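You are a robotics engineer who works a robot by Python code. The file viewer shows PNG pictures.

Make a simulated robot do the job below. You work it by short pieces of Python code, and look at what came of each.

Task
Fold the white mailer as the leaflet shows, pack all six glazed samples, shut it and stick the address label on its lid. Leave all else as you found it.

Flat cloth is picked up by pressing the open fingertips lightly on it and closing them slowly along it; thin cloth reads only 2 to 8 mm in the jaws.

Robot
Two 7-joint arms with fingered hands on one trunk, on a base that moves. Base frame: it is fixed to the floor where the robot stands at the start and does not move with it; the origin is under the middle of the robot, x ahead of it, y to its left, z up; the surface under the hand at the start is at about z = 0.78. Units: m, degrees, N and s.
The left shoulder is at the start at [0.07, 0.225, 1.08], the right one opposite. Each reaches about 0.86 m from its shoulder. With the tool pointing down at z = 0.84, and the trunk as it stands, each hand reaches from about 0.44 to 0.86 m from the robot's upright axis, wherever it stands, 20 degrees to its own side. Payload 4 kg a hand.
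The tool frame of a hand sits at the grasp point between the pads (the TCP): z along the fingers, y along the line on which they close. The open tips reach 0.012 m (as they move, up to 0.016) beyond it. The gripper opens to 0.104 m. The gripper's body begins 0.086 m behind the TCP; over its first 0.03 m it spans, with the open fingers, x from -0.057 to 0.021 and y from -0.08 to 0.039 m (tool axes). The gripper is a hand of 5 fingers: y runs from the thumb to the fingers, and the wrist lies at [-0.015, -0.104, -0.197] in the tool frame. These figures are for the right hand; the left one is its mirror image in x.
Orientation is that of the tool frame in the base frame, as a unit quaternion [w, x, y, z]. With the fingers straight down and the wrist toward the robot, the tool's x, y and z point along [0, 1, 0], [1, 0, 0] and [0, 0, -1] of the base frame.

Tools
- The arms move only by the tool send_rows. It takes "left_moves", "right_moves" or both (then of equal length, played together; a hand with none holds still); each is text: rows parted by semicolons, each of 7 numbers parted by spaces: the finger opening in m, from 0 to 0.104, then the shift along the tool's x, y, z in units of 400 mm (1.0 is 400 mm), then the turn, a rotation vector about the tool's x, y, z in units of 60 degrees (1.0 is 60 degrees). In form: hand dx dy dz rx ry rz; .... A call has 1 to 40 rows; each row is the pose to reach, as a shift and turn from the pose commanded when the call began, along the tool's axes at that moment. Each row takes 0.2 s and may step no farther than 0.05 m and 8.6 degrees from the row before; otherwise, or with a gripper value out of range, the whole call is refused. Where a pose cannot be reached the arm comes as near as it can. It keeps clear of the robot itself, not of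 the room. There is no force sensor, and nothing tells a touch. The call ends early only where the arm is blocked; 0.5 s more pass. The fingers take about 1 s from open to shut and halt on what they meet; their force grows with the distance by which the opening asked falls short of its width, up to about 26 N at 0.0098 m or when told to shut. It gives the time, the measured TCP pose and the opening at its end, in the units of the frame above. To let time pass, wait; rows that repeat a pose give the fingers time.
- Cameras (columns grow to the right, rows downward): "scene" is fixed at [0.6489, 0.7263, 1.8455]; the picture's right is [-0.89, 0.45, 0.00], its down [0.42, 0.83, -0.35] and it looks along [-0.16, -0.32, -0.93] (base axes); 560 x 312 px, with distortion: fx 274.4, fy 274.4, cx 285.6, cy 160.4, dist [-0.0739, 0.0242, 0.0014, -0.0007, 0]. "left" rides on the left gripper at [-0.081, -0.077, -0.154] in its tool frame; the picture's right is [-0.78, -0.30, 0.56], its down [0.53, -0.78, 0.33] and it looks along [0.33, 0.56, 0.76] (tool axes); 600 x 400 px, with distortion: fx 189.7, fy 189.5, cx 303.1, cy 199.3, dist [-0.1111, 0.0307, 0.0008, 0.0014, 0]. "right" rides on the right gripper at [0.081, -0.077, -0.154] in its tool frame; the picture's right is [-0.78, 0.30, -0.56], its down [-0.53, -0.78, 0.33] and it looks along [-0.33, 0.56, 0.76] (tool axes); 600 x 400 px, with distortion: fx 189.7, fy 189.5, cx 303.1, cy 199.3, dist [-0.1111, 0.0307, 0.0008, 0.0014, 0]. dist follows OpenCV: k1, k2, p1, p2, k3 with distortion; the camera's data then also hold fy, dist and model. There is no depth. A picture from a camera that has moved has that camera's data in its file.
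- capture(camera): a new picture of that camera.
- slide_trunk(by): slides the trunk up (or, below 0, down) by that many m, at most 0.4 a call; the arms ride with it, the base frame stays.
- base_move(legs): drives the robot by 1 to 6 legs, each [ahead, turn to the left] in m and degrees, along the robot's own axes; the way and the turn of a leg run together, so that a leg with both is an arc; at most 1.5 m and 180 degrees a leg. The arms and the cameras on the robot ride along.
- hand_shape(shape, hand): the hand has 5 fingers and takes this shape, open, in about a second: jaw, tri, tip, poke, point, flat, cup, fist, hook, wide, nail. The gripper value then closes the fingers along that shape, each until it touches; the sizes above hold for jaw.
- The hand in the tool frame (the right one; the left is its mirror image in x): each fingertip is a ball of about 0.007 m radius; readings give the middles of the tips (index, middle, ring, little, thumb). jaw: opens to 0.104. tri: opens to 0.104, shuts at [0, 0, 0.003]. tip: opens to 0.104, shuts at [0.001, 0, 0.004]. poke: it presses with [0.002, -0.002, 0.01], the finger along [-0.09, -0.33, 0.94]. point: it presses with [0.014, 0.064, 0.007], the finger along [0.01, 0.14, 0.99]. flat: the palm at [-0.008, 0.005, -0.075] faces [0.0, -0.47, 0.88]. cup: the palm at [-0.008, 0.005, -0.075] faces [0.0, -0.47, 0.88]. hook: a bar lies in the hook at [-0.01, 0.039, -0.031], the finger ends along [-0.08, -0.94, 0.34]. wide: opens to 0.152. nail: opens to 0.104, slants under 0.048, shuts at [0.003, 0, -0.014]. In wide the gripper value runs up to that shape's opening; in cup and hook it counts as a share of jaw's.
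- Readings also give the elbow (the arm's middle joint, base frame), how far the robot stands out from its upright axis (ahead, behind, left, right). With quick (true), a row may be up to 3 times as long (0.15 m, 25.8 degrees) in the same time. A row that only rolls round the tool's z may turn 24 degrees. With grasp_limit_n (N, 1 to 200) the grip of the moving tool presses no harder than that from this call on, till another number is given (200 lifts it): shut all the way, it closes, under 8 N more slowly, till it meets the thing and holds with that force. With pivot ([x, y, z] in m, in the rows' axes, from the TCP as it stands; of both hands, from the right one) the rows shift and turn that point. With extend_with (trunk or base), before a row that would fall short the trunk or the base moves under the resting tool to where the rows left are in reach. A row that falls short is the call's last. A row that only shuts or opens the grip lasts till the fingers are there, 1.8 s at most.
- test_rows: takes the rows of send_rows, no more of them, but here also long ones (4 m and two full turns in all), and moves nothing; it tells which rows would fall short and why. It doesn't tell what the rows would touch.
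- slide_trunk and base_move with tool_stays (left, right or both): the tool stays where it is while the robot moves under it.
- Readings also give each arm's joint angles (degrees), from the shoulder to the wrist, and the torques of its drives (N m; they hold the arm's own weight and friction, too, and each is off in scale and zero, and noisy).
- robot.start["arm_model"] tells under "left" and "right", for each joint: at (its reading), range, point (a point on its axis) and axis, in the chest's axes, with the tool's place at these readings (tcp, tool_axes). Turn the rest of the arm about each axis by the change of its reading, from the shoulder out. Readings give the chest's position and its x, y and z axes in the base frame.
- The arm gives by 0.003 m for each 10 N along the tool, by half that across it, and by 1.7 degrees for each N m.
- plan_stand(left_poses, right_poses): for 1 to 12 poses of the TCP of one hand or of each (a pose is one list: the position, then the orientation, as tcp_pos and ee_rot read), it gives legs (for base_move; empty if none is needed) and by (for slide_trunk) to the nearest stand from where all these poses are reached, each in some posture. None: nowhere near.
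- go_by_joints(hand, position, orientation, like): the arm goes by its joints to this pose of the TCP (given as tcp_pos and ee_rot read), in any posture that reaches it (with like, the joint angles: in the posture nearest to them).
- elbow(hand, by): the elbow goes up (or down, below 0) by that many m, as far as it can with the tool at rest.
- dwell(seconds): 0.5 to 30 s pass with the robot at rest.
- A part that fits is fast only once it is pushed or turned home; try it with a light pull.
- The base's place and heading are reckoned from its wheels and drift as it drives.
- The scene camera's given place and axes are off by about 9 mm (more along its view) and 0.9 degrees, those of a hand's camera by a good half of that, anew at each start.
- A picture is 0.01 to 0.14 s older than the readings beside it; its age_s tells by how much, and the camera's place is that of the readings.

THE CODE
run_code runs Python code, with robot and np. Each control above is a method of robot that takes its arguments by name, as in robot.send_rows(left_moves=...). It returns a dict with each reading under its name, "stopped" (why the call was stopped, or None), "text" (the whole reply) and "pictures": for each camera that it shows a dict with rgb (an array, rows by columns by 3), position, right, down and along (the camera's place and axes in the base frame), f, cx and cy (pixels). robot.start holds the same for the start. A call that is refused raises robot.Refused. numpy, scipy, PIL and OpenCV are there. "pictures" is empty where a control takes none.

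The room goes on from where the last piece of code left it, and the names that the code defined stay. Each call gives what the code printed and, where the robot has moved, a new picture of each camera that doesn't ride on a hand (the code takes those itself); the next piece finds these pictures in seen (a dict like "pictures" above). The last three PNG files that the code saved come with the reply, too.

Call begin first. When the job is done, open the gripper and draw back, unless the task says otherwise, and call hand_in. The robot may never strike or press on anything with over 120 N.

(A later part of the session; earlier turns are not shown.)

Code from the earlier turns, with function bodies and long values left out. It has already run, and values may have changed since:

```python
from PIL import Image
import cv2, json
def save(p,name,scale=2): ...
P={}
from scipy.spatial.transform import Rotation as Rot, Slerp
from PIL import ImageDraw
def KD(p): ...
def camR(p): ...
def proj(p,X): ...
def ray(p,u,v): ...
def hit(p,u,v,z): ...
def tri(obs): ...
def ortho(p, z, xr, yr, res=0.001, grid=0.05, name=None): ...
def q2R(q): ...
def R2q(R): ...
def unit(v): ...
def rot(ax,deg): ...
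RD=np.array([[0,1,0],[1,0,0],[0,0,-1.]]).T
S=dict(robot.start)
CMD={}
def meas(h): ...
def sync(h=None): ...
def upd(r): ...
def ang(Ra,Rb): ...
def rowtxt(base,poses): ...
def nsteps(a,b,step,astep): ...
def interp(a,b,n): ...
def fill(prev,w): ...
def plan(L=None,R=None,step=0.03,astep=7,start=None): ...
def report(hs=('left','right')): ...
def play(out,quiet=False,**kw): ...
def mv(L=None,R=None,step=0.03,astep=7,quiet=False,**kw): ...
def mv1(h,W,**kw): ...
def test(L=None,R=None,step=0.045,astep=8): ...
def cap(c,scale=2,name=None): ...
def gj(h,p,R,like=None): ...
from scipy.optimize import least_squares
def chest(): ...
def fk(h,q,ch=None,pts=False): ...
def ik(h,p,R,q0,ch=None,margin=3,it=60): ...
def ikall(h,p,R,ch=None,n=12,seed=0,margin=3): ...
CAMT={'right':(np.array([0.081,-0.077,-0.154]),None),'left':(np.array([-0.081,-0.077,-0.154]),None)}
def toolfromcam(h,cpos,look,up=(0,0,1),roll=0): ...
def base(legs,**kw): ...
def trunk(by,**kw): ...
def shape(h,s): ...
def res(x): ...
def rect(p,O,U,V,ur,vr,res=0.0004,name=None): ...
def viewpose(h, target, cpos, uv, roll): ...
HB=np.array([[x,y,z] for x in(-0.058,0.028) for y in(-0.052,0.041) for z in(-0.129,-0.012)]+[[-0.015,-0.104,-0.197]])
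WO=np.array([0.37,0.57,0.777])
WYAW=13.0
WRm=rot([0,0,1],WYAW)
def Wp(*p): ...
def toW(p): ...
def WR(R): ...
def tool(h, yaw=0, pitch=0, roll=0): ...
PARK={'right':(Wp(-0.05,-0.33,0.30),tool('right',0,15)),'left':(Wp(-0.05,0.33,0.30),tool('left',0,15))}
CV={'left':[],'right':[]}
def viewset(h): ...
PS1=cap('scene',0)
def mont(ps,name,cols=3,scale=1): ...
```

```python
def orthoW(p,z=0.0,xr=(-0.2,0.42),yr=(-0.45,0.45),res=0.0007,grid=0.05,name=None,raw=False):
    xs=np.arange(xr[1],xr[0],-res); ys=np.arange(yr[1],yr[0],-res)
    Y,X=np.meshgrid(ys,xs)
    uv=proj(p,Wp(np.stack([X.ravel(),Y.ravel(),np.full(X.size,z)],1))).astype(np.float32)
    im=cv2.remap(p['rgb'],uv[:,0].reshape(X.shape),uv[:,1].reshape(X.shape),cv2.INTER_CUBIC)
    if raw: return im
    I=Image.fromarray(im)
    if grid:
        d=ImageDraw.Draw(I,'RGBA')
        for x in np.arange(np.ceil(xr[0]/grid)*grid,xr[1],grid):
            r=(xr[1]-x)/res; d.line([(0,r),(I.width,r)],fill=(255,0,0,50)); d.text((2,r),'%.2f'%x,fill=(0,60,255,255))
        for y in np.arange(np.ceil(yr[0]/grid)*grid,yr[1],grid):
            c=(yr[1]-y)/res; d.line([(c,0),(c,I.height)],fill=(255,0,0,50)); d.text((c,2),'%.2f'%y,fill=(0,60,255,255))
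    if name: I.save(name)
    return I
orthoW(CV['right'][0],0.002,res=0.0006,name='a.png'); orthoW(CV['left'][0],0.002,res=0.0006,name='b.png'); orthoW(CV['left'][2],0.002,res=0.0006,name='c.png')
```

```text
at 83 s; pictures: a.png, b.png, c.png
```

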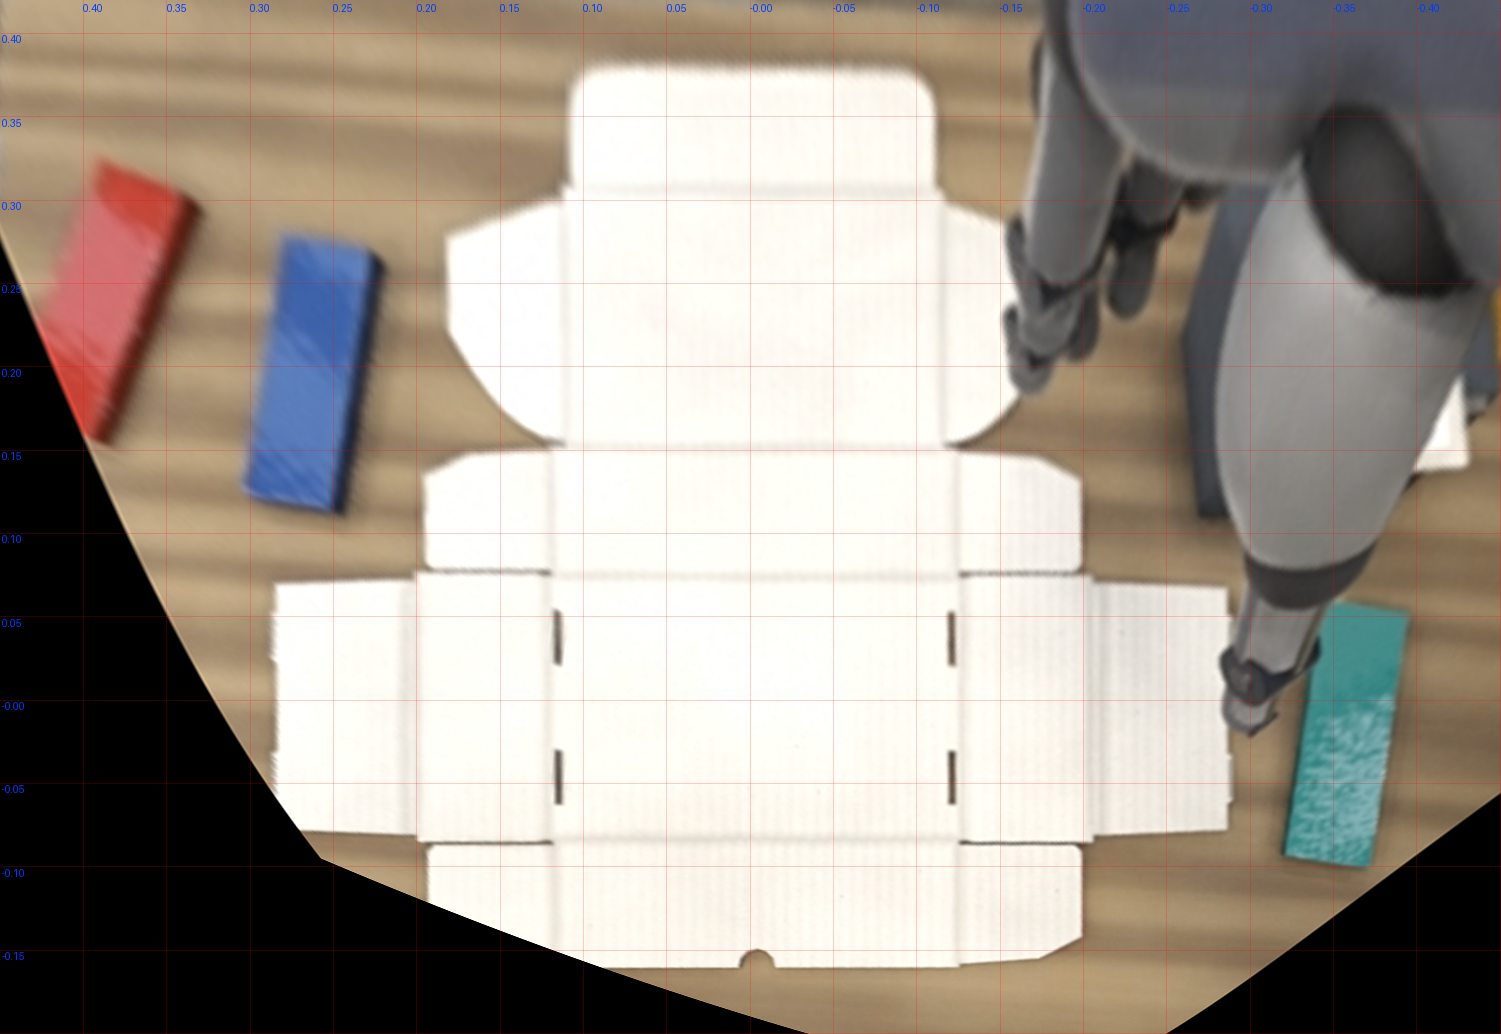

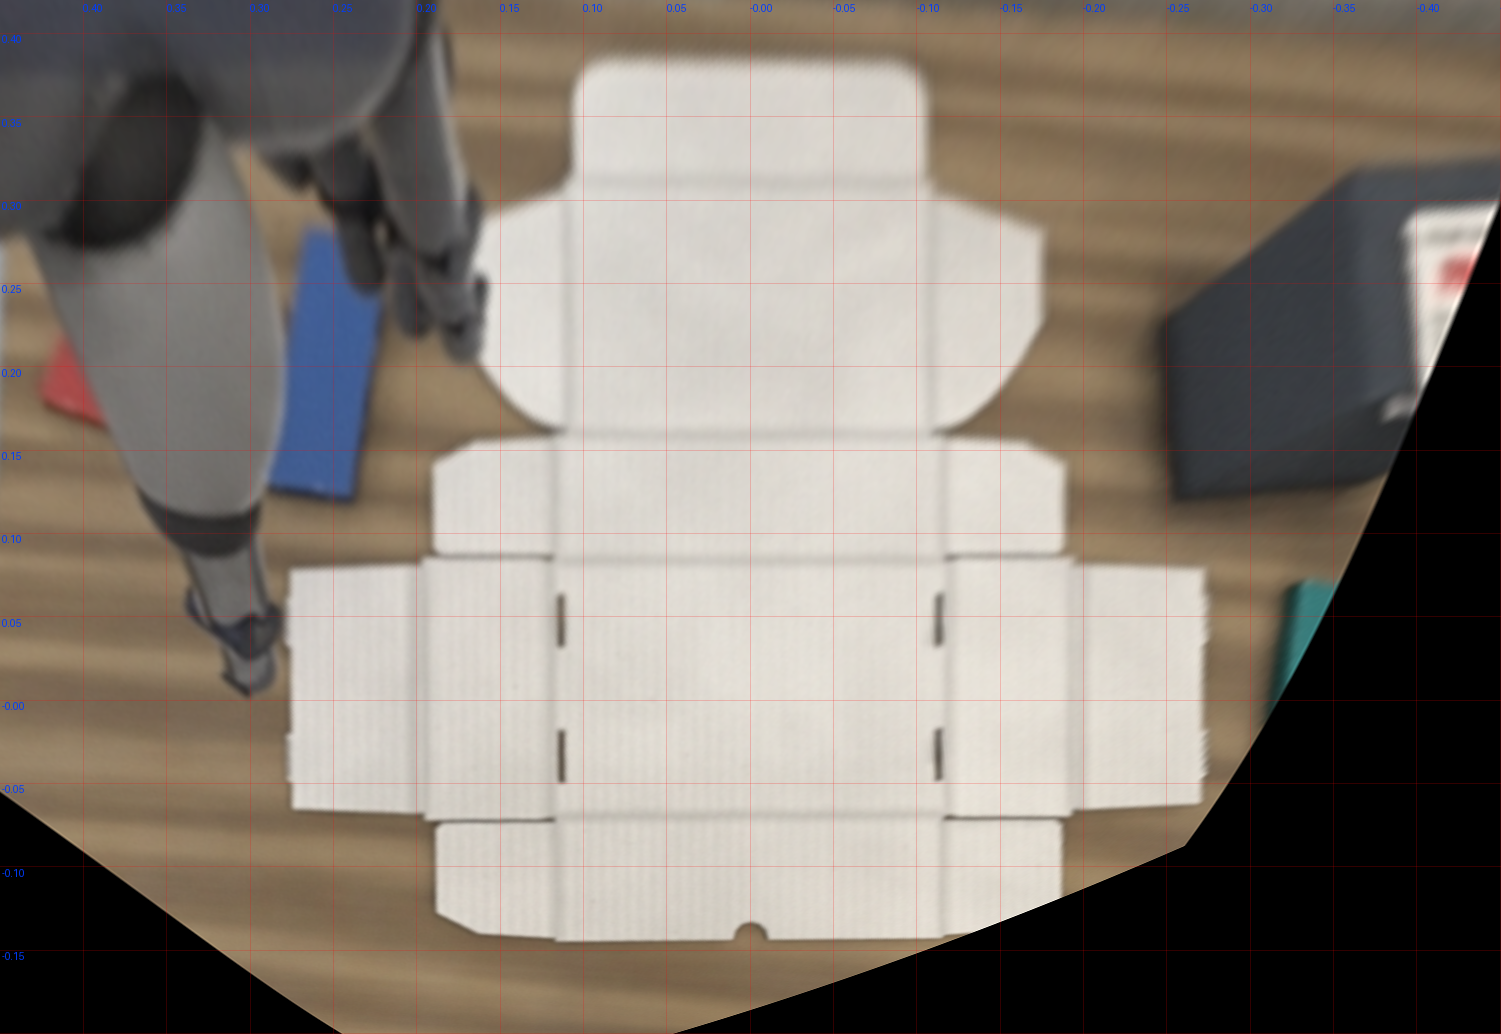

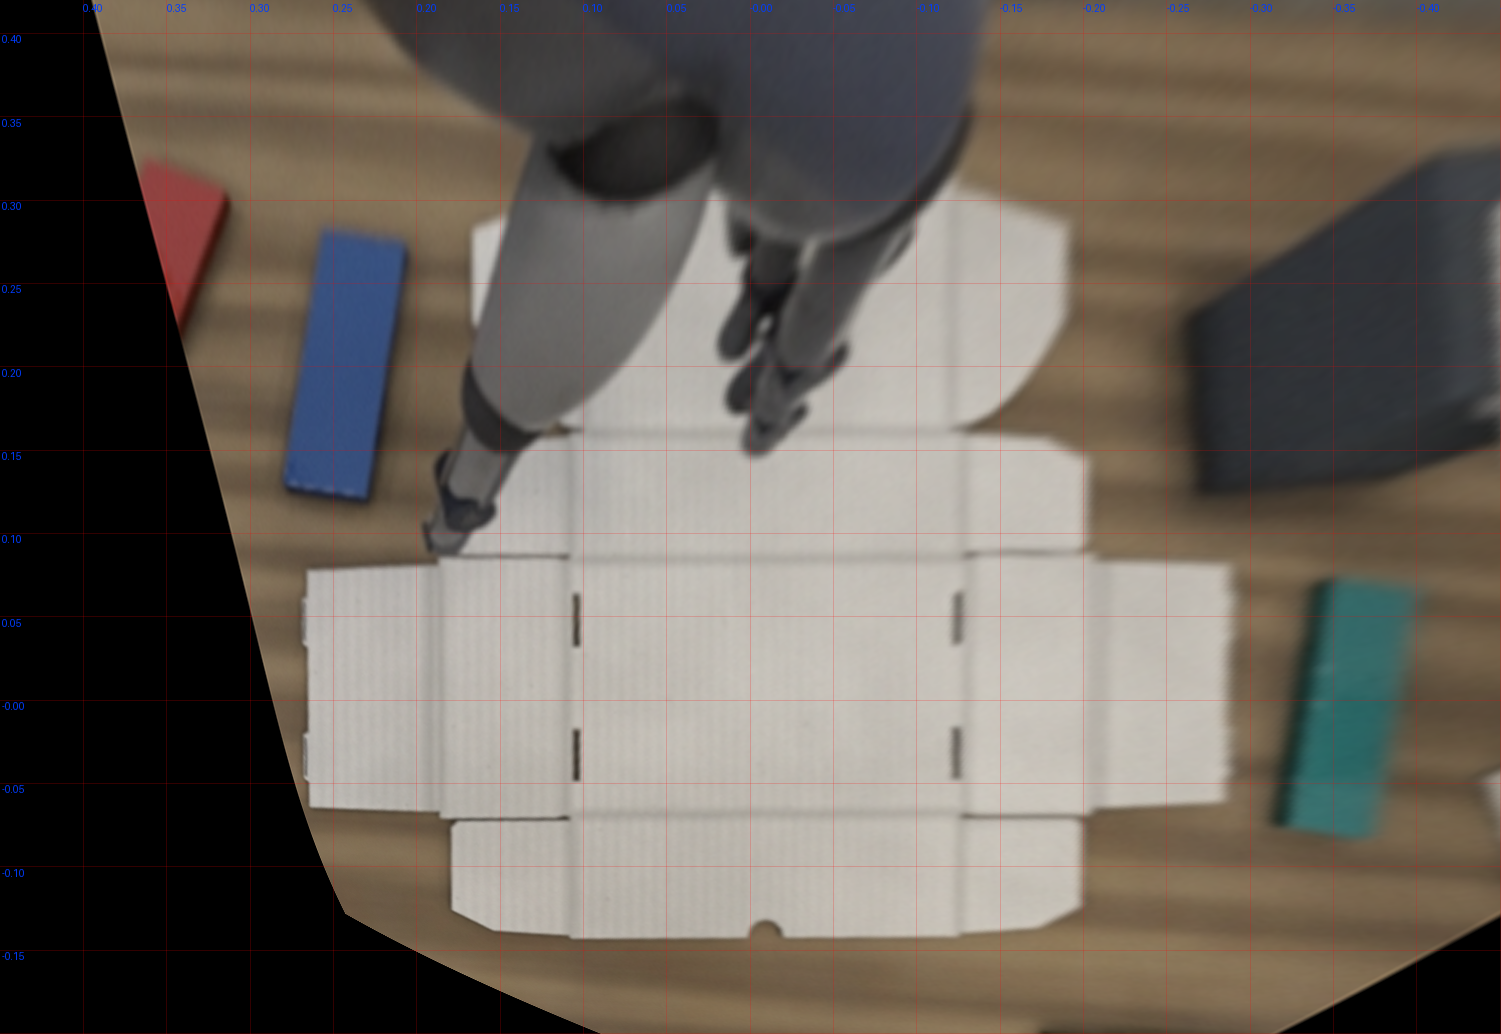

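```python
FE=np.array([(0.037,0.115),(-0.046,0.115),(0.037,-0.121),(-0.046,-0.121),(-0.155,-0.004),(0.075,0.2),(-0.085,0.197),(0.075,-0.202),(-0.085,-0.202),(0.07,0.285),(0.067,-0.286),(-0.078,-0.286),(0.153,0.118),(0.152,-0.122),(0.275,0.18),(0.305,0.112),(0.305,-0.115),(0.37,0.1),(0.37,-0.103),(0.14,0.187),(0.14,-0.19),(-0.15,-0.19),(0.076,0.125),(-0.085,0.125),(0.076,-0.13),(-0.085,-0.13)])
mR=np.zeros((400,600),np.uint8); cv2.fillPoly(mR,[np.array([(300,185),(345,160),(375,160),(440,200),(490,250),(600,270),(600,400),(425,400),(415,345),(375,290),(335,300),(300,318),(262,318),(262,290),(305,255),(335,220),(300,205)])],1)
mL=mR[:,::-1].copy()
def okpix(p,h,X):
    uv=proj(p,X); H,Wd=p['rgb'].shape[:2]
    if (uv[:,0]<2).any() or (uv[:,1]<2).any() or (uv[:,0]>Wd-3).any() or (uv[:,1]>H-3).any(): return False
    if h=='scene': return True
    m=mR if h=='right' else mL
    return not m[uv[:,1].astype(int),uv[:,0].astype(int)].any()
def patch(p,c,half,z=0.002,res=0.0005):
    im=orthoW(p,z,(c[0]-half,c[0]+half-1e-9),(c[1]-half,c[1]+half-1e-9),res,raw=True)
    return cv2.GaussianBlur(im[:,:,2].astype(np.float32),(0,0),1.5)
def corners(c,half,z=0.002): return Wp(np.array([(c[0]+a*half,c[1]+b*half,z) for a in(-1,0,1) for b in(-1,0,1)]))
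def match(pref,cref,p,c,half=0.02,srch=0.018,z=0.002):
    T=patch(pref,cref,half,z); I=patch(p,c,half+srch,z)
    r=cv2.matchTemplate(I,T,cv2.TM_CCOEFF_NORMED); i,j=np.unravel_index(r.argmax(),r.shape)
    if not(0<i<r.shape[0]-1 and 0<j<r.shape[1]-1): return None,0
    di=0.5*(r[i-1,j]-r[i+1,j])/(r[i-1,j]-2*r[i,j]+r[i+1,j]); dj=0.5*(r[i,j-1]-r[i,j+1])/(r[i,j-1]-2*r[i,j]+r[i,j+1])
    return np.array([c[0]+srch-(i+di)*0.0005,c[1]+srch-(j+dj)*0.0005]),r[i,j]
VIEWS=[('right',p) for p in CV['right']]+[('left',p) for p in CV['left']]+[('scene',PS1)]
OBS=[]
ref=CV['right'][0]
for k,c in enumerate(FE):
    if not okpix(ref,'right',corners(c,0.02)): print('skip',k); continue
    for vi,(h,p) in enumerate(VIEWS):
        c0=c+(np.array([0.008,0]) if h=='left' else np.array([0,-0.025]) if h=='scene' else 0)
        m,s=match(ref,c,p,c0,srch=0.03 if h=='scene' else 0.02)
        if m is not None and s>0.8 and okpix(p,h,corners(m,0.02)): OBS.append((vi,k,proj(p,Wp(m[0],m[1],0.002))[0]))
print(len(OBS),np.bincount([o[0] for o in OBS]))
def corr(p,x):
    R=camR(p); Rn=R@Rot.from_rotvec(x[3:6]).as_matrix(); q=dict(p)
    q['position']=np.array(p['position'])+R@x[:3]; q['right'],q['down'],q['along']=Rn.T; return q
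IX={'right':0,'left':6,'scene':12}; nV=len(VIEWS)
def unpack(x): return x[:18],x[18],x[19:19+2*len(FE)].reshape(-1,2),x[19+2*len(FE):].reshape(-1,6)
def resid(x):
    cal,z,F,dv=unpack(x); out=[]
    for vi,(h,p) in enumerate(VIEWS):
        q=corr(corr(p,cal[IX[h]:IX[h]+6]),dv[vi]); ob=[o for o in OBS if o[0]==vi]
        if ob: out.append(((proj(q,Wp(np.c_[F[[o[1] for o in ob]],np.full(len(ob),z)]))-np.array([o[2] for o in ob]))/0.4).ravel())
    out+= [cal/np.array([0.004]*3+[0.008]*3+[0.004]*3+[0.008]*3+[0.012]*3+[0.015]*3),(dv/np.array([0.0013]*3+[0.002]*3)).ravel(),(F-FE).ravel()/0.05]
    return np.concatenate(out)
x0=np.r_[np.zeros(18),0.002,FE.ravel(),np.zeros(6*nV)]
sol=least_squares(resid,x0,loss='soft_l1',x_scale=0.001)
cal,z,F,dv=unpack(sol.x); print(cal.reshape(3,6),z); print(np.median(np.abs(sol.fun[:2*len(OBS)]))*0.4); print(F); print(dv)
```

```text
skip 10
skip 20
168 [24 14 15 10 10 20 14 16 12 10 23]
[[ 0.0023 -0.0031  0.0057 -0.0065 -0.0007 -0.0081]
 [ 0.0023 -0.0023 -0.0078  0.0015  0.0148 -0.0039]
 [ 0.0026  0.0079 -0.0216 -0.0068  0.0094  0.0109]] 0.005634490078614834
0.051107203098681
[[ 0.0369  0.1054]
 [-0.0434  0.1056]
 [ 0.0386 -0.1231]
 [-0.0423 -0.1232]
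 [-0.1494 -0.0095]
 [ 0.073   0.1871]
 [-0.0817  0.1846]
 [ 0.0765 -0.2024]
 [-0.0802 -0.2028]
 [ 0.0675  0.2676]
 [ 0.067  -0.286 ]
 [-0.0731 -0.2855]
 [ 0.1492  0.1085]
 [ 0.1505 -0.1234]
 [ 0.2655  0.1665]
 [ 0.2953  0.1023]
 [ 0.2987 -0.1167]
 [ 0.3576  0.0902]
 [ 0.3611 -0.1051]
 [ 0.1358  0.1739]
 [ 0.14   -0.19  ]
 [-0.1441 -0.1912]
 [ 0.0747  0.1152]
 [-0.0813  0.1155]
 [ 0.0768 -0.1315]
 [-0.0804 -0.132 ]]
[[-0.0003 -0.0002  0.0005 -0.0009 -0.0007 -0.0006]
 [-0.0003 -0.0002 -0.0003 -0.0001 -0.0007  0.0001]
 [ 0.     -0.0006 -0.0004  0.0004  0.0004  0.0006]
 [ 0.0003  0.0003  0.0008  0.001   0.0002 -0.001 ]
 [ 0.0004  0.0005 -0.0002 -0.0007  0.0008  0.0003]
 [ 0.0009 -0.0003  0.0002  0.0002  0.0011 -0.0005]
 [-0.0009 -0.0008 -0.      0.0012 -0.0008 -0.0002]
 [ 0.0001  0.0002 -0.0003 -0.0013 -0.0003 -0.0004]
 [-0.0008  0.0003 -0.0004  0.0008 -0.0002  0.0012]
 [ 0.001   0.0003  0.0002 -0.0008  0.0008 -0.0002]
 [ 0.      0.0001 -0.0001 -0.0001  0.0001  0.0002]]
at 83 s; pictures: none, as the robot has not moved
```

```python
CAL={h:cal[IX[h]:IX[h]+6].copy() for h in IX}
VC=[(h,corr(corr(p,CAL[h]),dv[vi])) for vi,(h,p) in enumerate(VIEWS)]
for k in range(len(FE)):
    ob=[(VC[o[0]][1],*o[2]) for o in OBS if o[1]==k and o[0]<10]
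    if len(ob)>2:
        X,e=tri(ob); print(k,toW(X),len(ob),'%.4f'%max(e))
WO=Wp(F[:4,0].mean(),F[:4,1].mean(),0); WO[2]=0.78; WYAW=13.35; WRm=rot([0,0,1],WYAW); print(WO)
def cap(c,scale=2,name=None):
    r=upd(robot.capture(camera=c)); p=corr(r['pictures'][c],CAL[c]); P[c]=p
    if scale: save(p,name or c+'.png',scale)
    return p
def mosaic(V,z,xr,yr,res):
    xs=np.arange(xr[1],xr[0],-res); ys=np.arange(yr[1],yr[0],-res); Y,X=np.meshgrid(ys,xs)
    Q=Wp(np.stack([X.ravel(),Y.ravel(),np.full(X.size,z)],1)); acc=np.zeros(X.shape+(3,)); ws=np.zeros(X.shape)
    for h,p in V:
        uv=proj(p,Q).astype(np.float32); u=uv[:,0].reshape(X.shape); v=uv[:,1].reshape(X.shape)
        m=1-cv2.dilate({'right':mR,'left':mL}[h],np.ones((7,7))).astype(np.float32)
        w=cv2.remap(m,u,v,cv2.INTER_LINEAR); d=Q-p['position']; dist=np.linalg.norm(d,axis=1)
        w=w*((-d[:,2]/dist**2).reshape(X.shape))**8
        acc+=cv2.remap(p['rgb'],u,v,cv2.INTER_CUBIC)*w[...,None]*(0.87 if h=='right' else 1); ws+=w
    return (acc/np.maximum(ws,1e-9)[...,None]).astype(np.uint8)
def gridim(im,xr,yr,res,grid,name):
    I=Image.fromarray(im); d=ImageDraw.Draw(I,'RGBA')
    for x in np.arange(np.ceil(xr[0]/grid)*grid,xr[1],grid):
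        r=(xr[1]-x)/res; d.line([(0,r),(I.width,r)],fill=(255,0,0,45)); d.text((2,r),'%.2f'%x,fill=(0,60,255,255))
    for y in np.arange(np.ceil(yr[0]/grid)*grid,yr[1],grid):
        c=(yr[1]-y)/res; d.line([(c,0),(c,I.height)],fill=(255,0,0,45)); d.text((c,2),'%.2f'%y,fill=(0,60,255,255))
    I.save(name)
M=mosaic(VC[:10],0.0026,(-0.17,0.40),(-0.3,0.3),0.0004); gridim(M,(-0.17,0.40),(-0.3,0.3),0.0004,0.05,'a.png')
PSc=VC[10][1]; orthoW(PSc,0.003,(-0.35,0.55),(-0.85,0.55),0.001,name='b.png')
```

```text
0 [0.0368 0.1054 0.0057] 7 0.0003
1 [-0.0434  0.1056  0.0057] 8 0.0002
2 [ 0.0386 -0.1231  0.0056] 7 0.0002
3 [-0.0423 -0.1232  0.0058] 8 0.0003
4 [-0.1494 -0.0095  0.0059] 8 0.0003
5 [0.0732 0.1873 0.0053] 6 0.0001
6 [-0.0817  0.1847  0.0055] 6 0.0002
7 [ 0.0763 -0.2022  0.006 ] 6 0.0003
8 [-0.0802 -0.2028  0.0056] 6 0.0001
9 [0.0672 0.2673 0.0061] 5 0.0002
11 [-0.0731 -0.2853  0.0061] 3 0.0000
12 [0.1493 0.1086 0.0054] 6 0.0004
13 [ 0.1506 -0.1236  0.0054] 6 0.0003
14 [0.2653 0.1665 0.0059] 4 0.0004
15 [0.2956 0.1024 0.0054] 6 0.0002
16 [ 0.2985 -0.1166  0.0058] 6 0.0004
17 [0.3572 0.0901 0.0061] 6 0.0003
18 [ 0.3608 -0.105   0.006 ] 6 0.0003
19 [0.1356 0.1738 0.0059] 6 0.0005
21 [-0.144  -0.1911  0.0057] 3 0.0001
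22 [0.0747 0.1153 0.0054] 6 0.0001
23 [-0.0813  0.1156  0.0054] 8 0.0002
24 [ 0.0769 -0.1317  0.0052] 5 0.0001
25 [-0.0804 -0.132   0.0053] 7 0.0002
[0.3695 0.5608 0.78  ]
at 83 s; pictures: a.png, b.png
```

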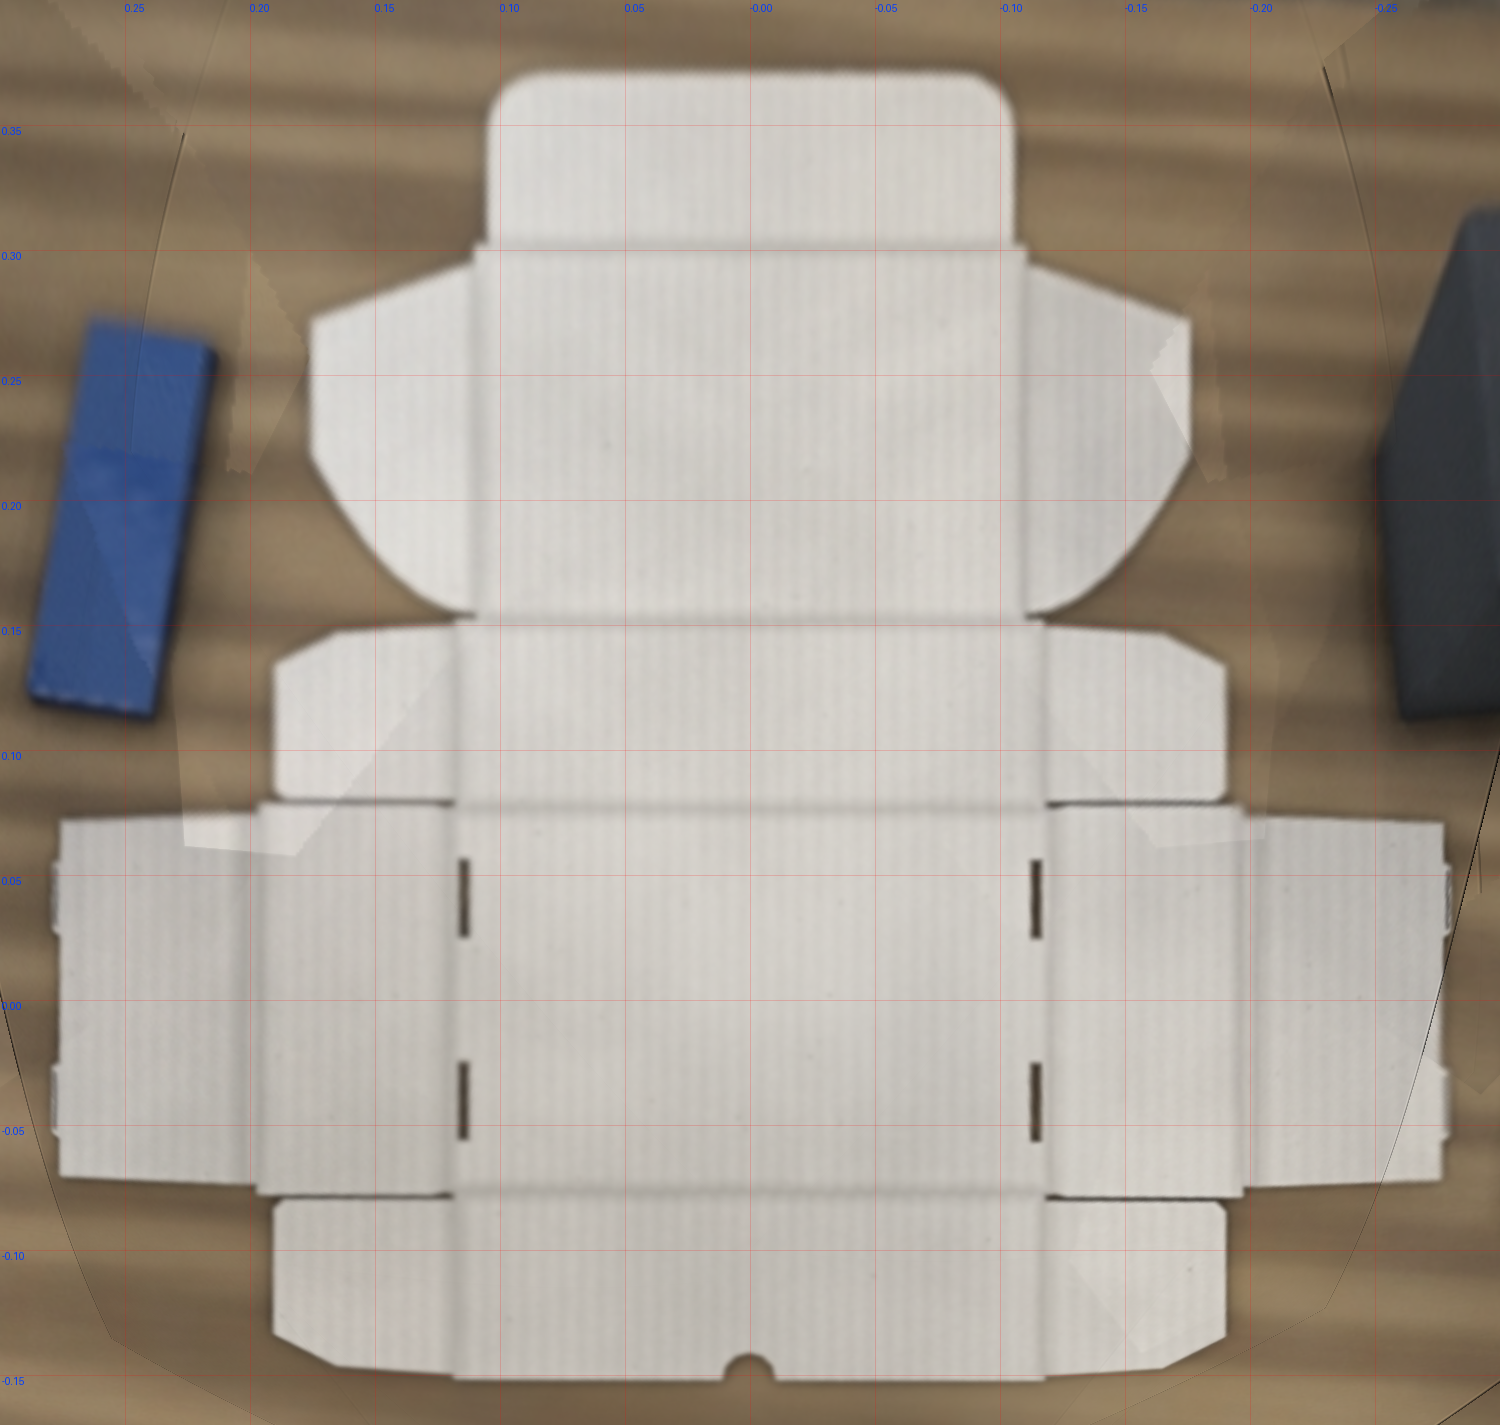

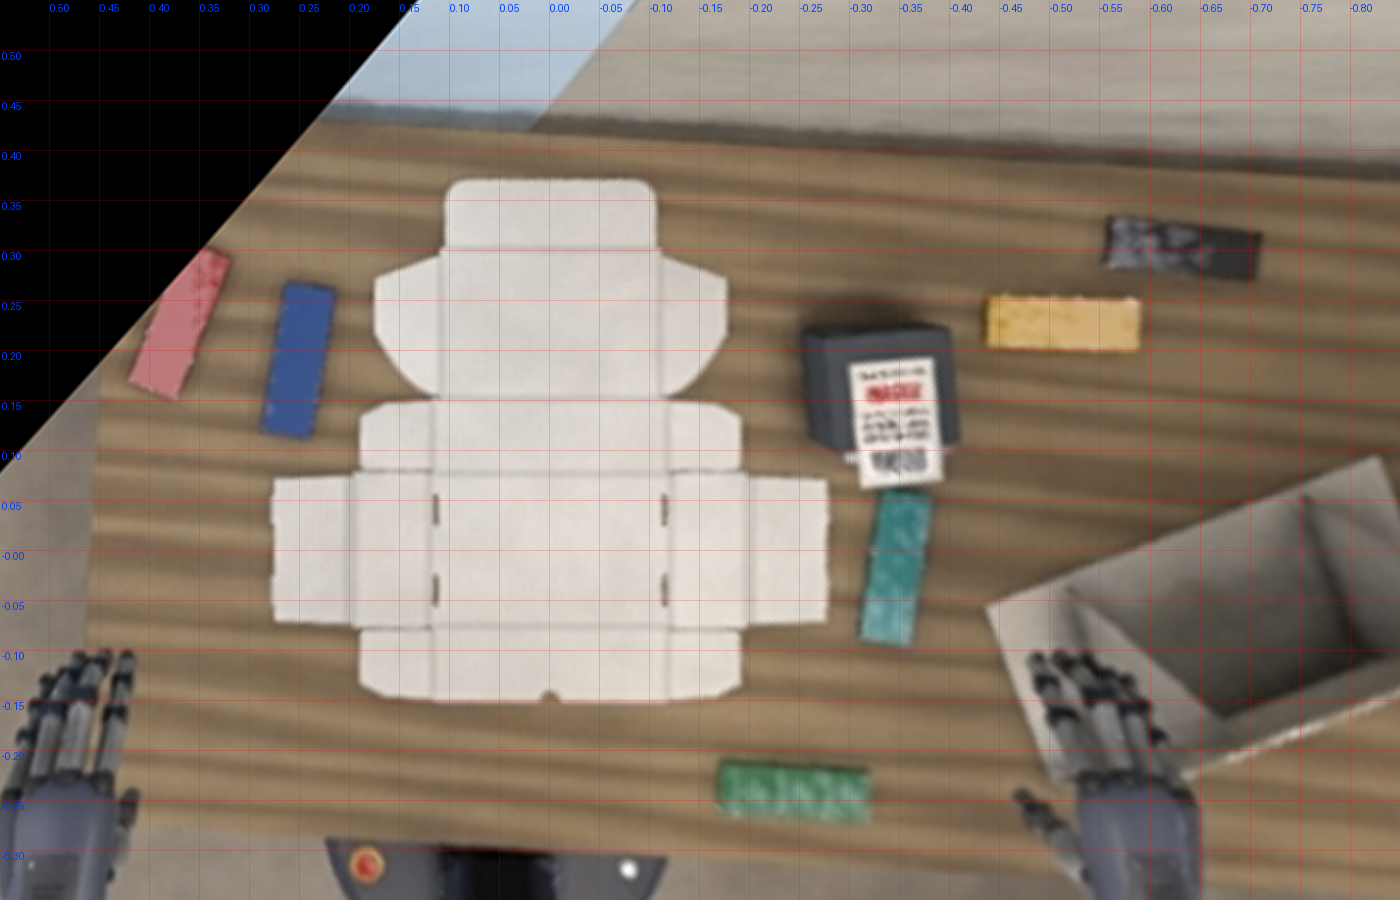

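```python
for h in CAMT:
    pc=cap(h,0); p,R=meas(h); CAMT[h]=(R.T@(pc['position']-p),R.T@camR(pc)); print(CAMT[h][0])
PARK={'right':(Wp(-0.05,-0.30,0.30),tool('right',0,15)),'left':(Wp(-0.05,0.30,0.30),tool('left',0,15))}
pr_=Wp(0.0,-0.06,0.22)
for roll in [-60,-30,0,30]:
    T=pr_+[0,0,0.03]
    p,R=viewpose('left',T,T+WRm@np.array([-0.02,0.17,0.0]),(490,170),roll)
    qs=ikall('left',p,R,n=3); B=p+(HB*[-1,1,1])@R.T
    print(roll,toW(p),toW(B).min(0),[q.round() for q in qs[:1]])
```

```text
[ 0.0784 -0.0695 -0.1533]
[-0.0864 -0.0804 -0.1585]
-60 [ 0.0037 -0.0106  0.0953] [-0.0547 -0.0162  0.0364] [array([ 37.,  27., -65.,  73., 107., -22.,  22.])]
-30 [ 0.0793 -0.0018  0.1207] [-0.0154 -0.0091  0.0648] [array([ 54.,  25., -93.,  62.,  39.,  19.,  87.])]
0 [0.1321 0.0045 0.1808] [ 0.0194 -0.0057  0.1178] [array([ 44.,  19., -60.,  54.,   0.,  28.,  81.])]
30 [0.148  0.0063 0.2595] [ 0.0411 -0.0068  0.2062] [array([ 38.,  10., -30.,  53., -32.,  43.,  71.])]
at 86 s; pictures: none, as the robot has not moved
```

```python
shape('left','fist'); CMD['left'][2]=0.0
pr_=Wp(0.0,-0.07,0.24); T=pr_+[0,0,0.02]
p,R=viewpose('left',T,T+WRm@np.array([-0.01,0.18,0.0]),(490,170),-30)
test(L=[(p+WRm@np.array([0,0.06,0.03]),R),(p,R)],R=[(pr_,tool('right'))])
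mv(L=[(p+WRm@np.array([0,0.06,0.03]),R),(p,R)],R=[(pr_,tool('right'))])
def toolview(pc,h,plane='yz',off=0.0,ur=(-0.09,0.11),vr=(-0.15,0.03),res=0.0003):
    p,R=meas(h); ax={'yz':(-R[:,1],R[:,2],R[:,0]),'xz':(R[:,0],R[:,2],R[:,1])}[plane]
    im=rect(pc,p+off*ax[2],ax[0],ax[1],ur,vr,res); I=Image.fromarray(im); d=ImageDraw.Draw(I,'RGBA')
    for u in np.arange(np.ceil(ur[0]/0.01)*0.01,ur[1],0.01):
        c=(u-ur[0])/res; d.line([(c,0),(c,I.height)],fill=(255,0,0,120 if abs(u)<1e-6 else 40)); d.text((c,2),'%d'%round((-u if plane=='yz' else u)*1000),fill=(255,255,0,255))
    for v in np.arange(np.ceil(vr[0]/0.01)*0.01,vr[1],0.01):
        r=(v-vr[0])/res; d.line([(0,r),(I.width,r)],fill=(255,0,0,120 if abs(v)<1e-6 else 40)); d.text((2,r),'%d'%round(v*1000),fill=(255,255,0,255))
    return I
def grip(h,g,**kw):
    return mv1(h,[(None,None,g)],quiet=True,**kw)
shape('right','nail'); ims=[]; HS={}
for g in [0.104,0.06,0.045,0.03,0.015,0.0]:
    grip('right',g); pc=cap('left',0); HS[('nail',g)]=S['right_fingertips']; print(g,S['right_finger_gap'],S['right_fingertips']); ims.append(toolview(pc,'right',off=0.003))
mont(ims,'a.png',3,0.9); save(pc,'b.png',2)
```

```text
left fist 0.0001 [[-0.0067, -0.0055, -0.0542], [0.0106, -0.0069, -0.0554], [0.0258, -0.0099, -0.0594], [0.0369, -0.0113, -0.0599], [-0.0206, 0.0221, -0.0201]]
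11 rows: every row is in reach
left fingertips at the last pose, as now bent (base frame): [[0.437, 0.617, 0.94], [0.439, 0.626, 0.926], [0.438, 0.637, 0.915], [0.439, 0.646, 0.906], [0.465, 0.579, 0.942]]
right fingertips at the last pose, as now bent (base frame): [[0.44, 0.511, 1.016], [0.447, 0.495, 1.015], [0.451, 0.478, 1.019], [0.452, 0.462, 1.038], [0.328, 0.478, 1.017]]
left p [0.4514 0.5713 0.9086] err mm [ 0.1 -1.1 -2.1] deg 0.3 gap 0.0001 q [67.3, 20.4, -118.1, 58.2, 64.2, 29.8, 80.1] elb [0.1136, 0.8536, 1.1722]
right p [0.3873 0.4923 1.0217] err mm [ 1.7 -0.4  1.7] deg 0.3 gap 0.0972 q [51.4, 28.4, -58.3, 110.0, 27.2, -91.7, 58.9] elb [0.2155, 0.1665, 1.123]
right nail 0.0983 [[0.0012, 0.0578, 0.0019], [-0.009, -0.0042, -0.0457], [-0.0246, -0.0074, -0.0526], [-0.037, -0.0091, -0.0558], [-0.0003, -0.0595, 0.0018]]
0.104 0.0984 [[0.0012, 0.0578, 0.0019], [-0.0092, -0.0038, -0.047], [-0.0249, -0.0068, -0.0546], [-0.0359, -0.0083, -0.0614], [0.0005, -0.0598, 0.0018]]
0.06 0.0605 [[0.0003, 0.0369, -0.0053], [-0.0094, -0.0039, -0.0476], [-0.0249, -0.0068, -0.0546], [-0.0377, -0.0081, -0.0621], [0.0001, -0.0376, -0.0064]]
0.045 0.0424 [[0.0003, 0.0283, -0.0138], [-0.0094, -0.0039, -0.0476], [-0.0253, -0.0072, -0.0561], [-0.0363, -0.0076, -0.0621], [0.0011, -0.0285, -0.0137]]
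0.03 0.0298 [[0.0019, 0.0205, -0.014], [-0.0094, -0.0039, -0.0476], [-0.0253, -0.0072, -0.0561], [-0.0371, -0.0083, -0.0621], [0.0026, -0.0234, -0.0151]]
0.015 0.0156 [[0.0036, 0.0153, -0.013], [-0.0084, -0.0032, -0.0465], [-0.0246, -0.0061, -0.0547], [-0.0365, -0.0081, -0.063], [0.0033, -0.0142, -0.0143]]
0.0 0.0 [[0.0041, 0.0058, -0.0128], [-0.0084, -0.0032, -0.0465], [-0.0246, -0.0061, -0.0547], [-0.0365, -0.0081, -0.063], [0.0032, -0.0075, -0.0152]]
at 101 s; pictures: scene, a.png, b.png
```

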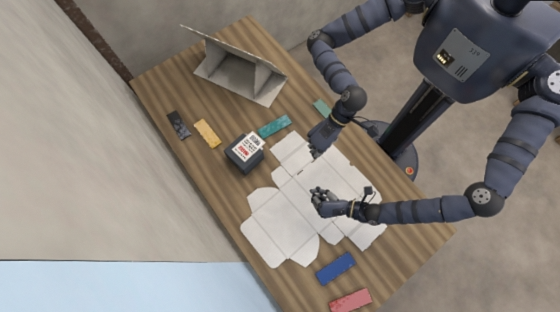

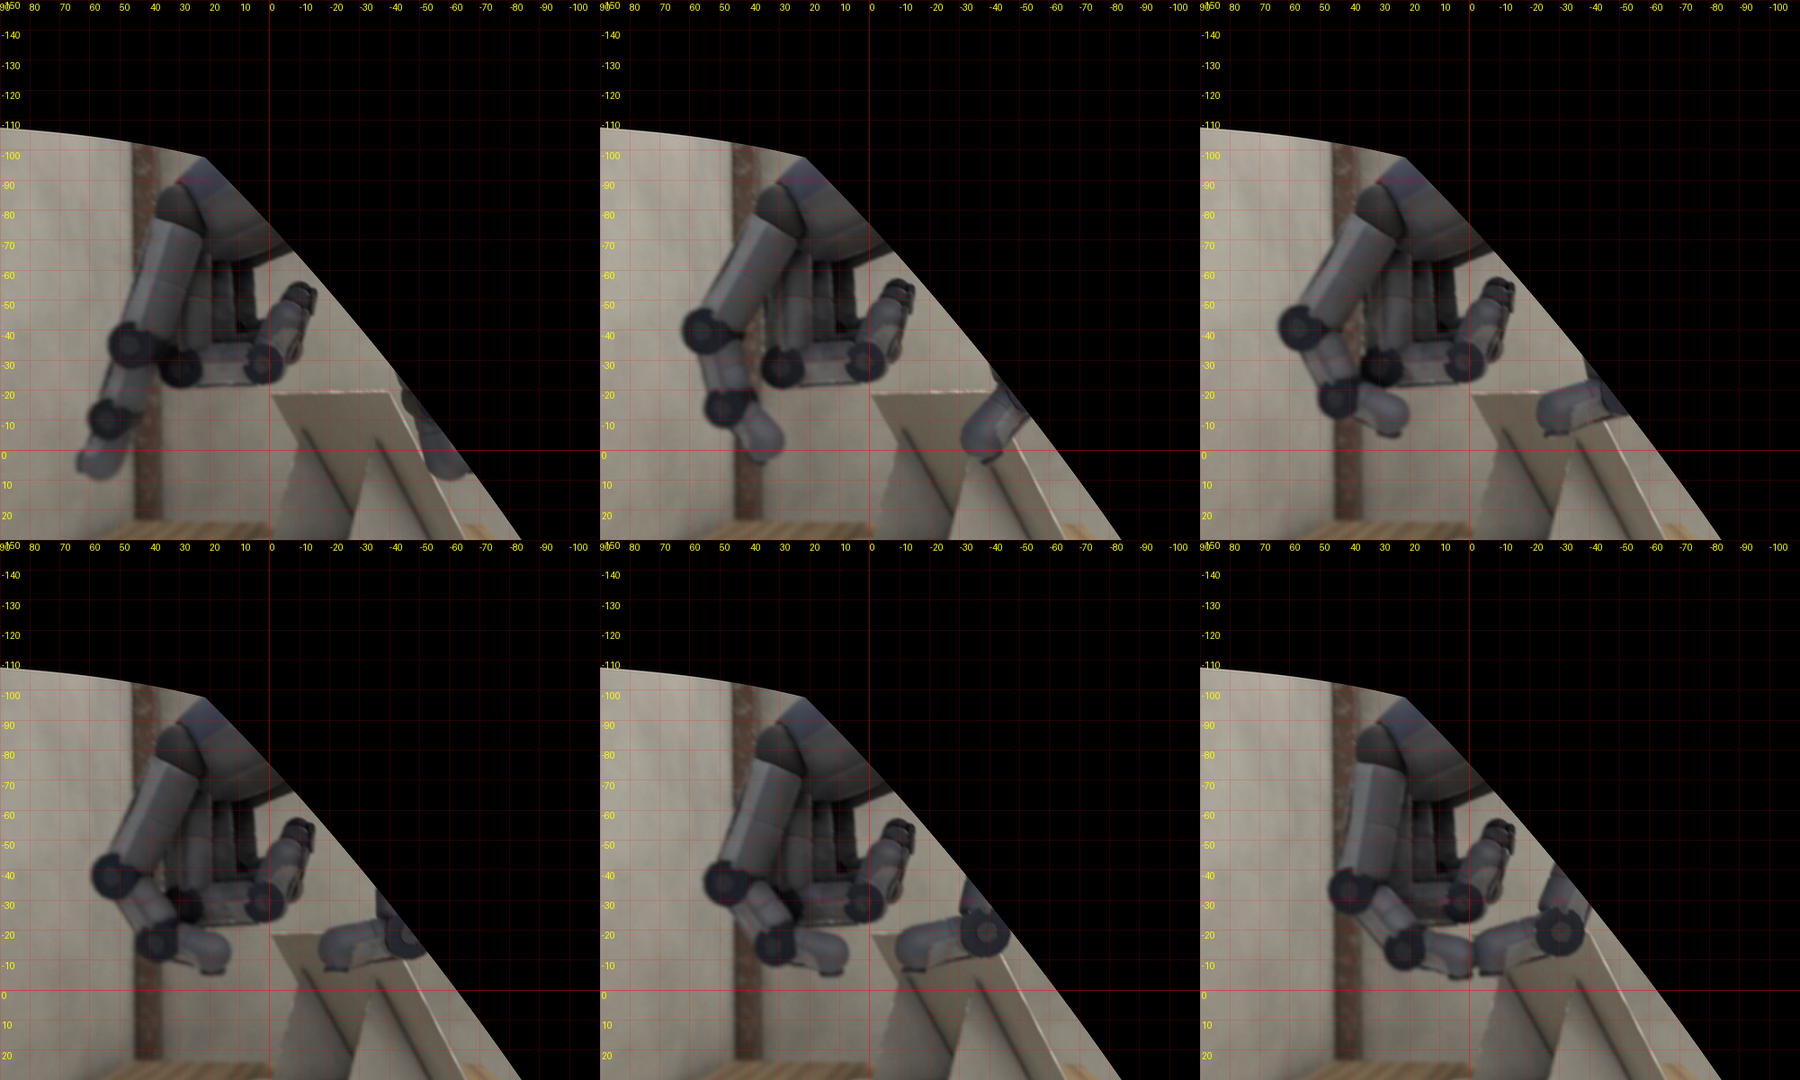

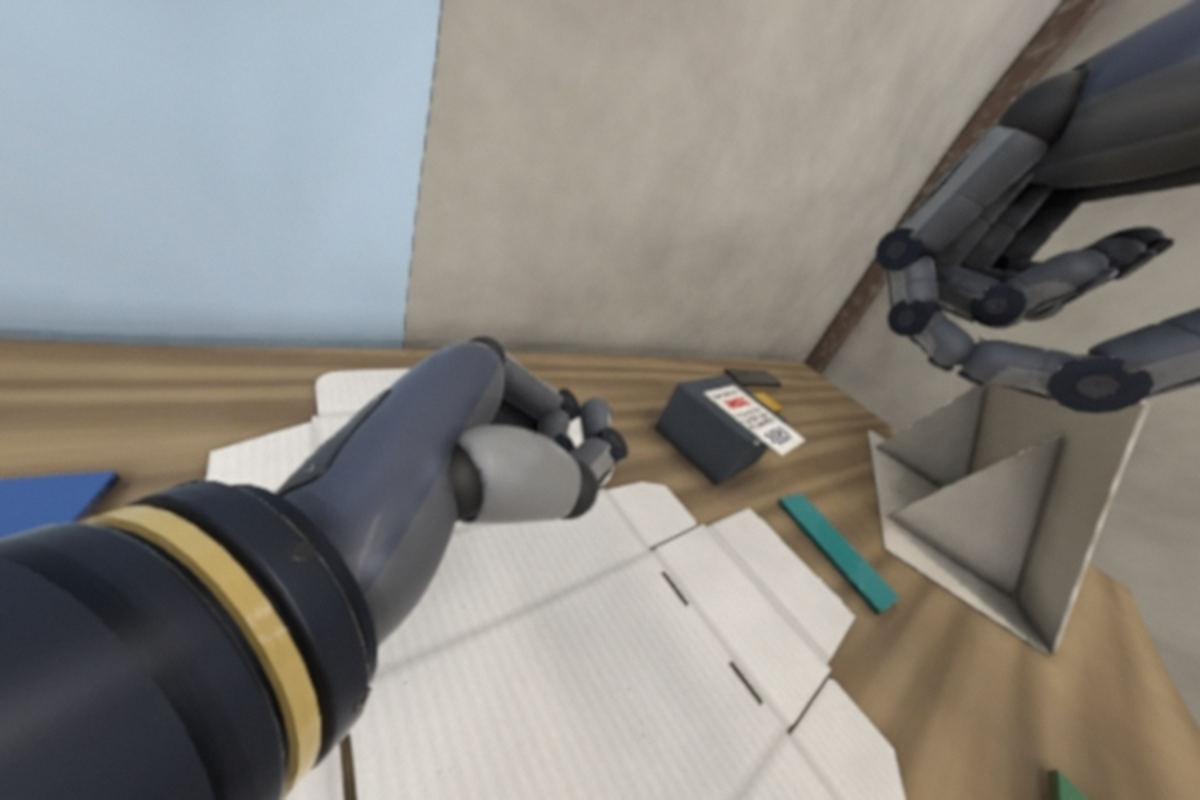

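```python
mv(L=[(CMD['left'][0]+WRm@np.array([0,0.03,0.0]),)],R=[(Wp(0.05,-0.08,0.17),)])
ims=[]
for s,g in [('nail',0.045),('poke',None),('point',None),('jaw',0.104),('jaw',0.03),('jaw',0.0),('tip',0.03),('flat',None)]:
    if S['right_shape']!=s: shape('right',s)
    if g is not None: grip('right',g)
    else: upd(robot.dwell(seconds=0.5))
    pc=cap('left',0); HS[(s,g)]=S['right_fingertips']; print(s,g,S['right_finger_gap'],S['right_fingertips']); ims.append(toolview(pc,'right',off=0.003,ur=(-0.13,0.13),vr=(-0.2,0.03),res=0.0004))
mont(ims[:4],'a.png',2,1); mont(ims[4:],'b.png',2,1)
```

```text
left p [0.4442 0.6026 0.9118] err mm [-0.2  1.   1.1] deg 0.2 gap 0.0001 q [69.0, 23.7, -121.0, 59.9, 63.9, 32.5, 81.6] elb [0.1098, 0.8683, 1.1802]
right p [0.4407 0.4923 0.947 ] err mm [ 4.1 -2.2 -3. ] deg 0.3 gap 0.0 q [49.0, 26.6, -61.0, 94.0, 24.1, -76.5, 55.0] elb [0.208, 0.1762, 1.1079]
nail 0.045 0.0442 [[0.0001, 0.0288, -0.0141], [-0.0082, -0.0037, -0.047], [-0.0253, -0.0069, -0.0559], [-0.0362, -0.0073, -0.0617], [0.0012, -0.0297, -0.0158]]
right poke 0.0001 [[0.0019, 0.0031, 0.0042], [-0.009, -0.003, -0.0456], [-0.0257, -0.0057, -0.0521], [-0.0386, -0.0091, -0.0561], [0.0102, 0.0008, -0.0383]]
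poke None 0.0001 [[0.0019, 0.0012, 0.0026], [-0.0091, -0.0046, -0.0466], [-0.0251, -0.0069, -0.0546], [-0.0379, -0.0089, -0.0618], [0.006, -0.0029, -0.0407]]
right point 0.0001 [[0.0143, 0.0633, 0.0002], [-0.0093, -0.008, -0.0519], [-0.0259, -0.0105, -0.0603], [-0.0375, -0.0101, -0.0622], [0.0177, 0.0333, -0.0256]]
point None 0.0962 [[0.0136, 0.0628, 0.0004], [-0.0101, -0.0075, -0.0571], [-0.0245, -0.0107, -0.0628], [-0.0376, -0.0098, -0.0664], [0.0184, 0.0306, -0.0268]]
right jaw 0.0956 [[0.0062, 0.0576, 0.0025], [-0.011, 0.0551, 0.0039], [-0.0284, 0.0504, 0.0023], [-0.0445, 0.0448, -0.0141], [0.0012, -0.0538, 0.0024]]
jaw 0.104 0.0965 [[0.0062, 0.0576, 0.0025], [-0.0108, 0.0592, 0.0039], [-0.0277, 0.0595, 0.0015], [-0.0434, 0.0549, -0.0186], [0.0001, -0.0601, 0.0012]]
jaw 0.03 0.0302 [[0.0057, 0.0195, 0.0029], [-0.0111, 0.0213, 0.0037], [-0.0285, 0.0225, 0.0017], [-0.0424, 0.025, -0.0123], [0.0003, -0.0186, 0.0019]]
jaw 0.0 0.0 [[0.0064, 0.0064, 0.0046], [-0.0111, 0.0042, 0.0037], [-0.0291, 0.0043, 0.0005], [-0.0438, 0.005, -0.0121], [-0.0004, -0.0052, 0.0024]]
right tip 0.0968 [[0.0015, 0.0564, 0.0026], [-0.0091, -0.0034, -0.0459], [-0.0241, -0.0077, -0.0528], [-0.0361, -0.0097, -0.0592], [-0.0002, -0.0526, 0.0038]]
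tip 0.03 0.0275 [[0.0012, 0.0223, 0.0047], [-0.0082, -0.0033, -0.0467], [-0.0249, -0.0071, -0.0546], [-0.0372, -0.0075, -0.0613], [-0.0003, -0.0213, 0.0031]]
right flat 0.096 [[0.0108, 0.0942, -0.0216], [-0.0107, 0.1001, -0.0141], [-0.0325, 0.0919, -0.018], [-0.0568, 0.0644, -0.0262], [0.0447, 0.0542, -0.0469]]
flat None 0.0 [[0.012, 0.0962, -0.0236], [-0.0109, 0.1063, -0.0181], [-0.032, 0.0973, -0.0247], [-0.055, 0.0763, -0.0364], [0.0398, 0.0571, -0.0468]]
at 117 s; pictures: scene, a.png, b.png
```

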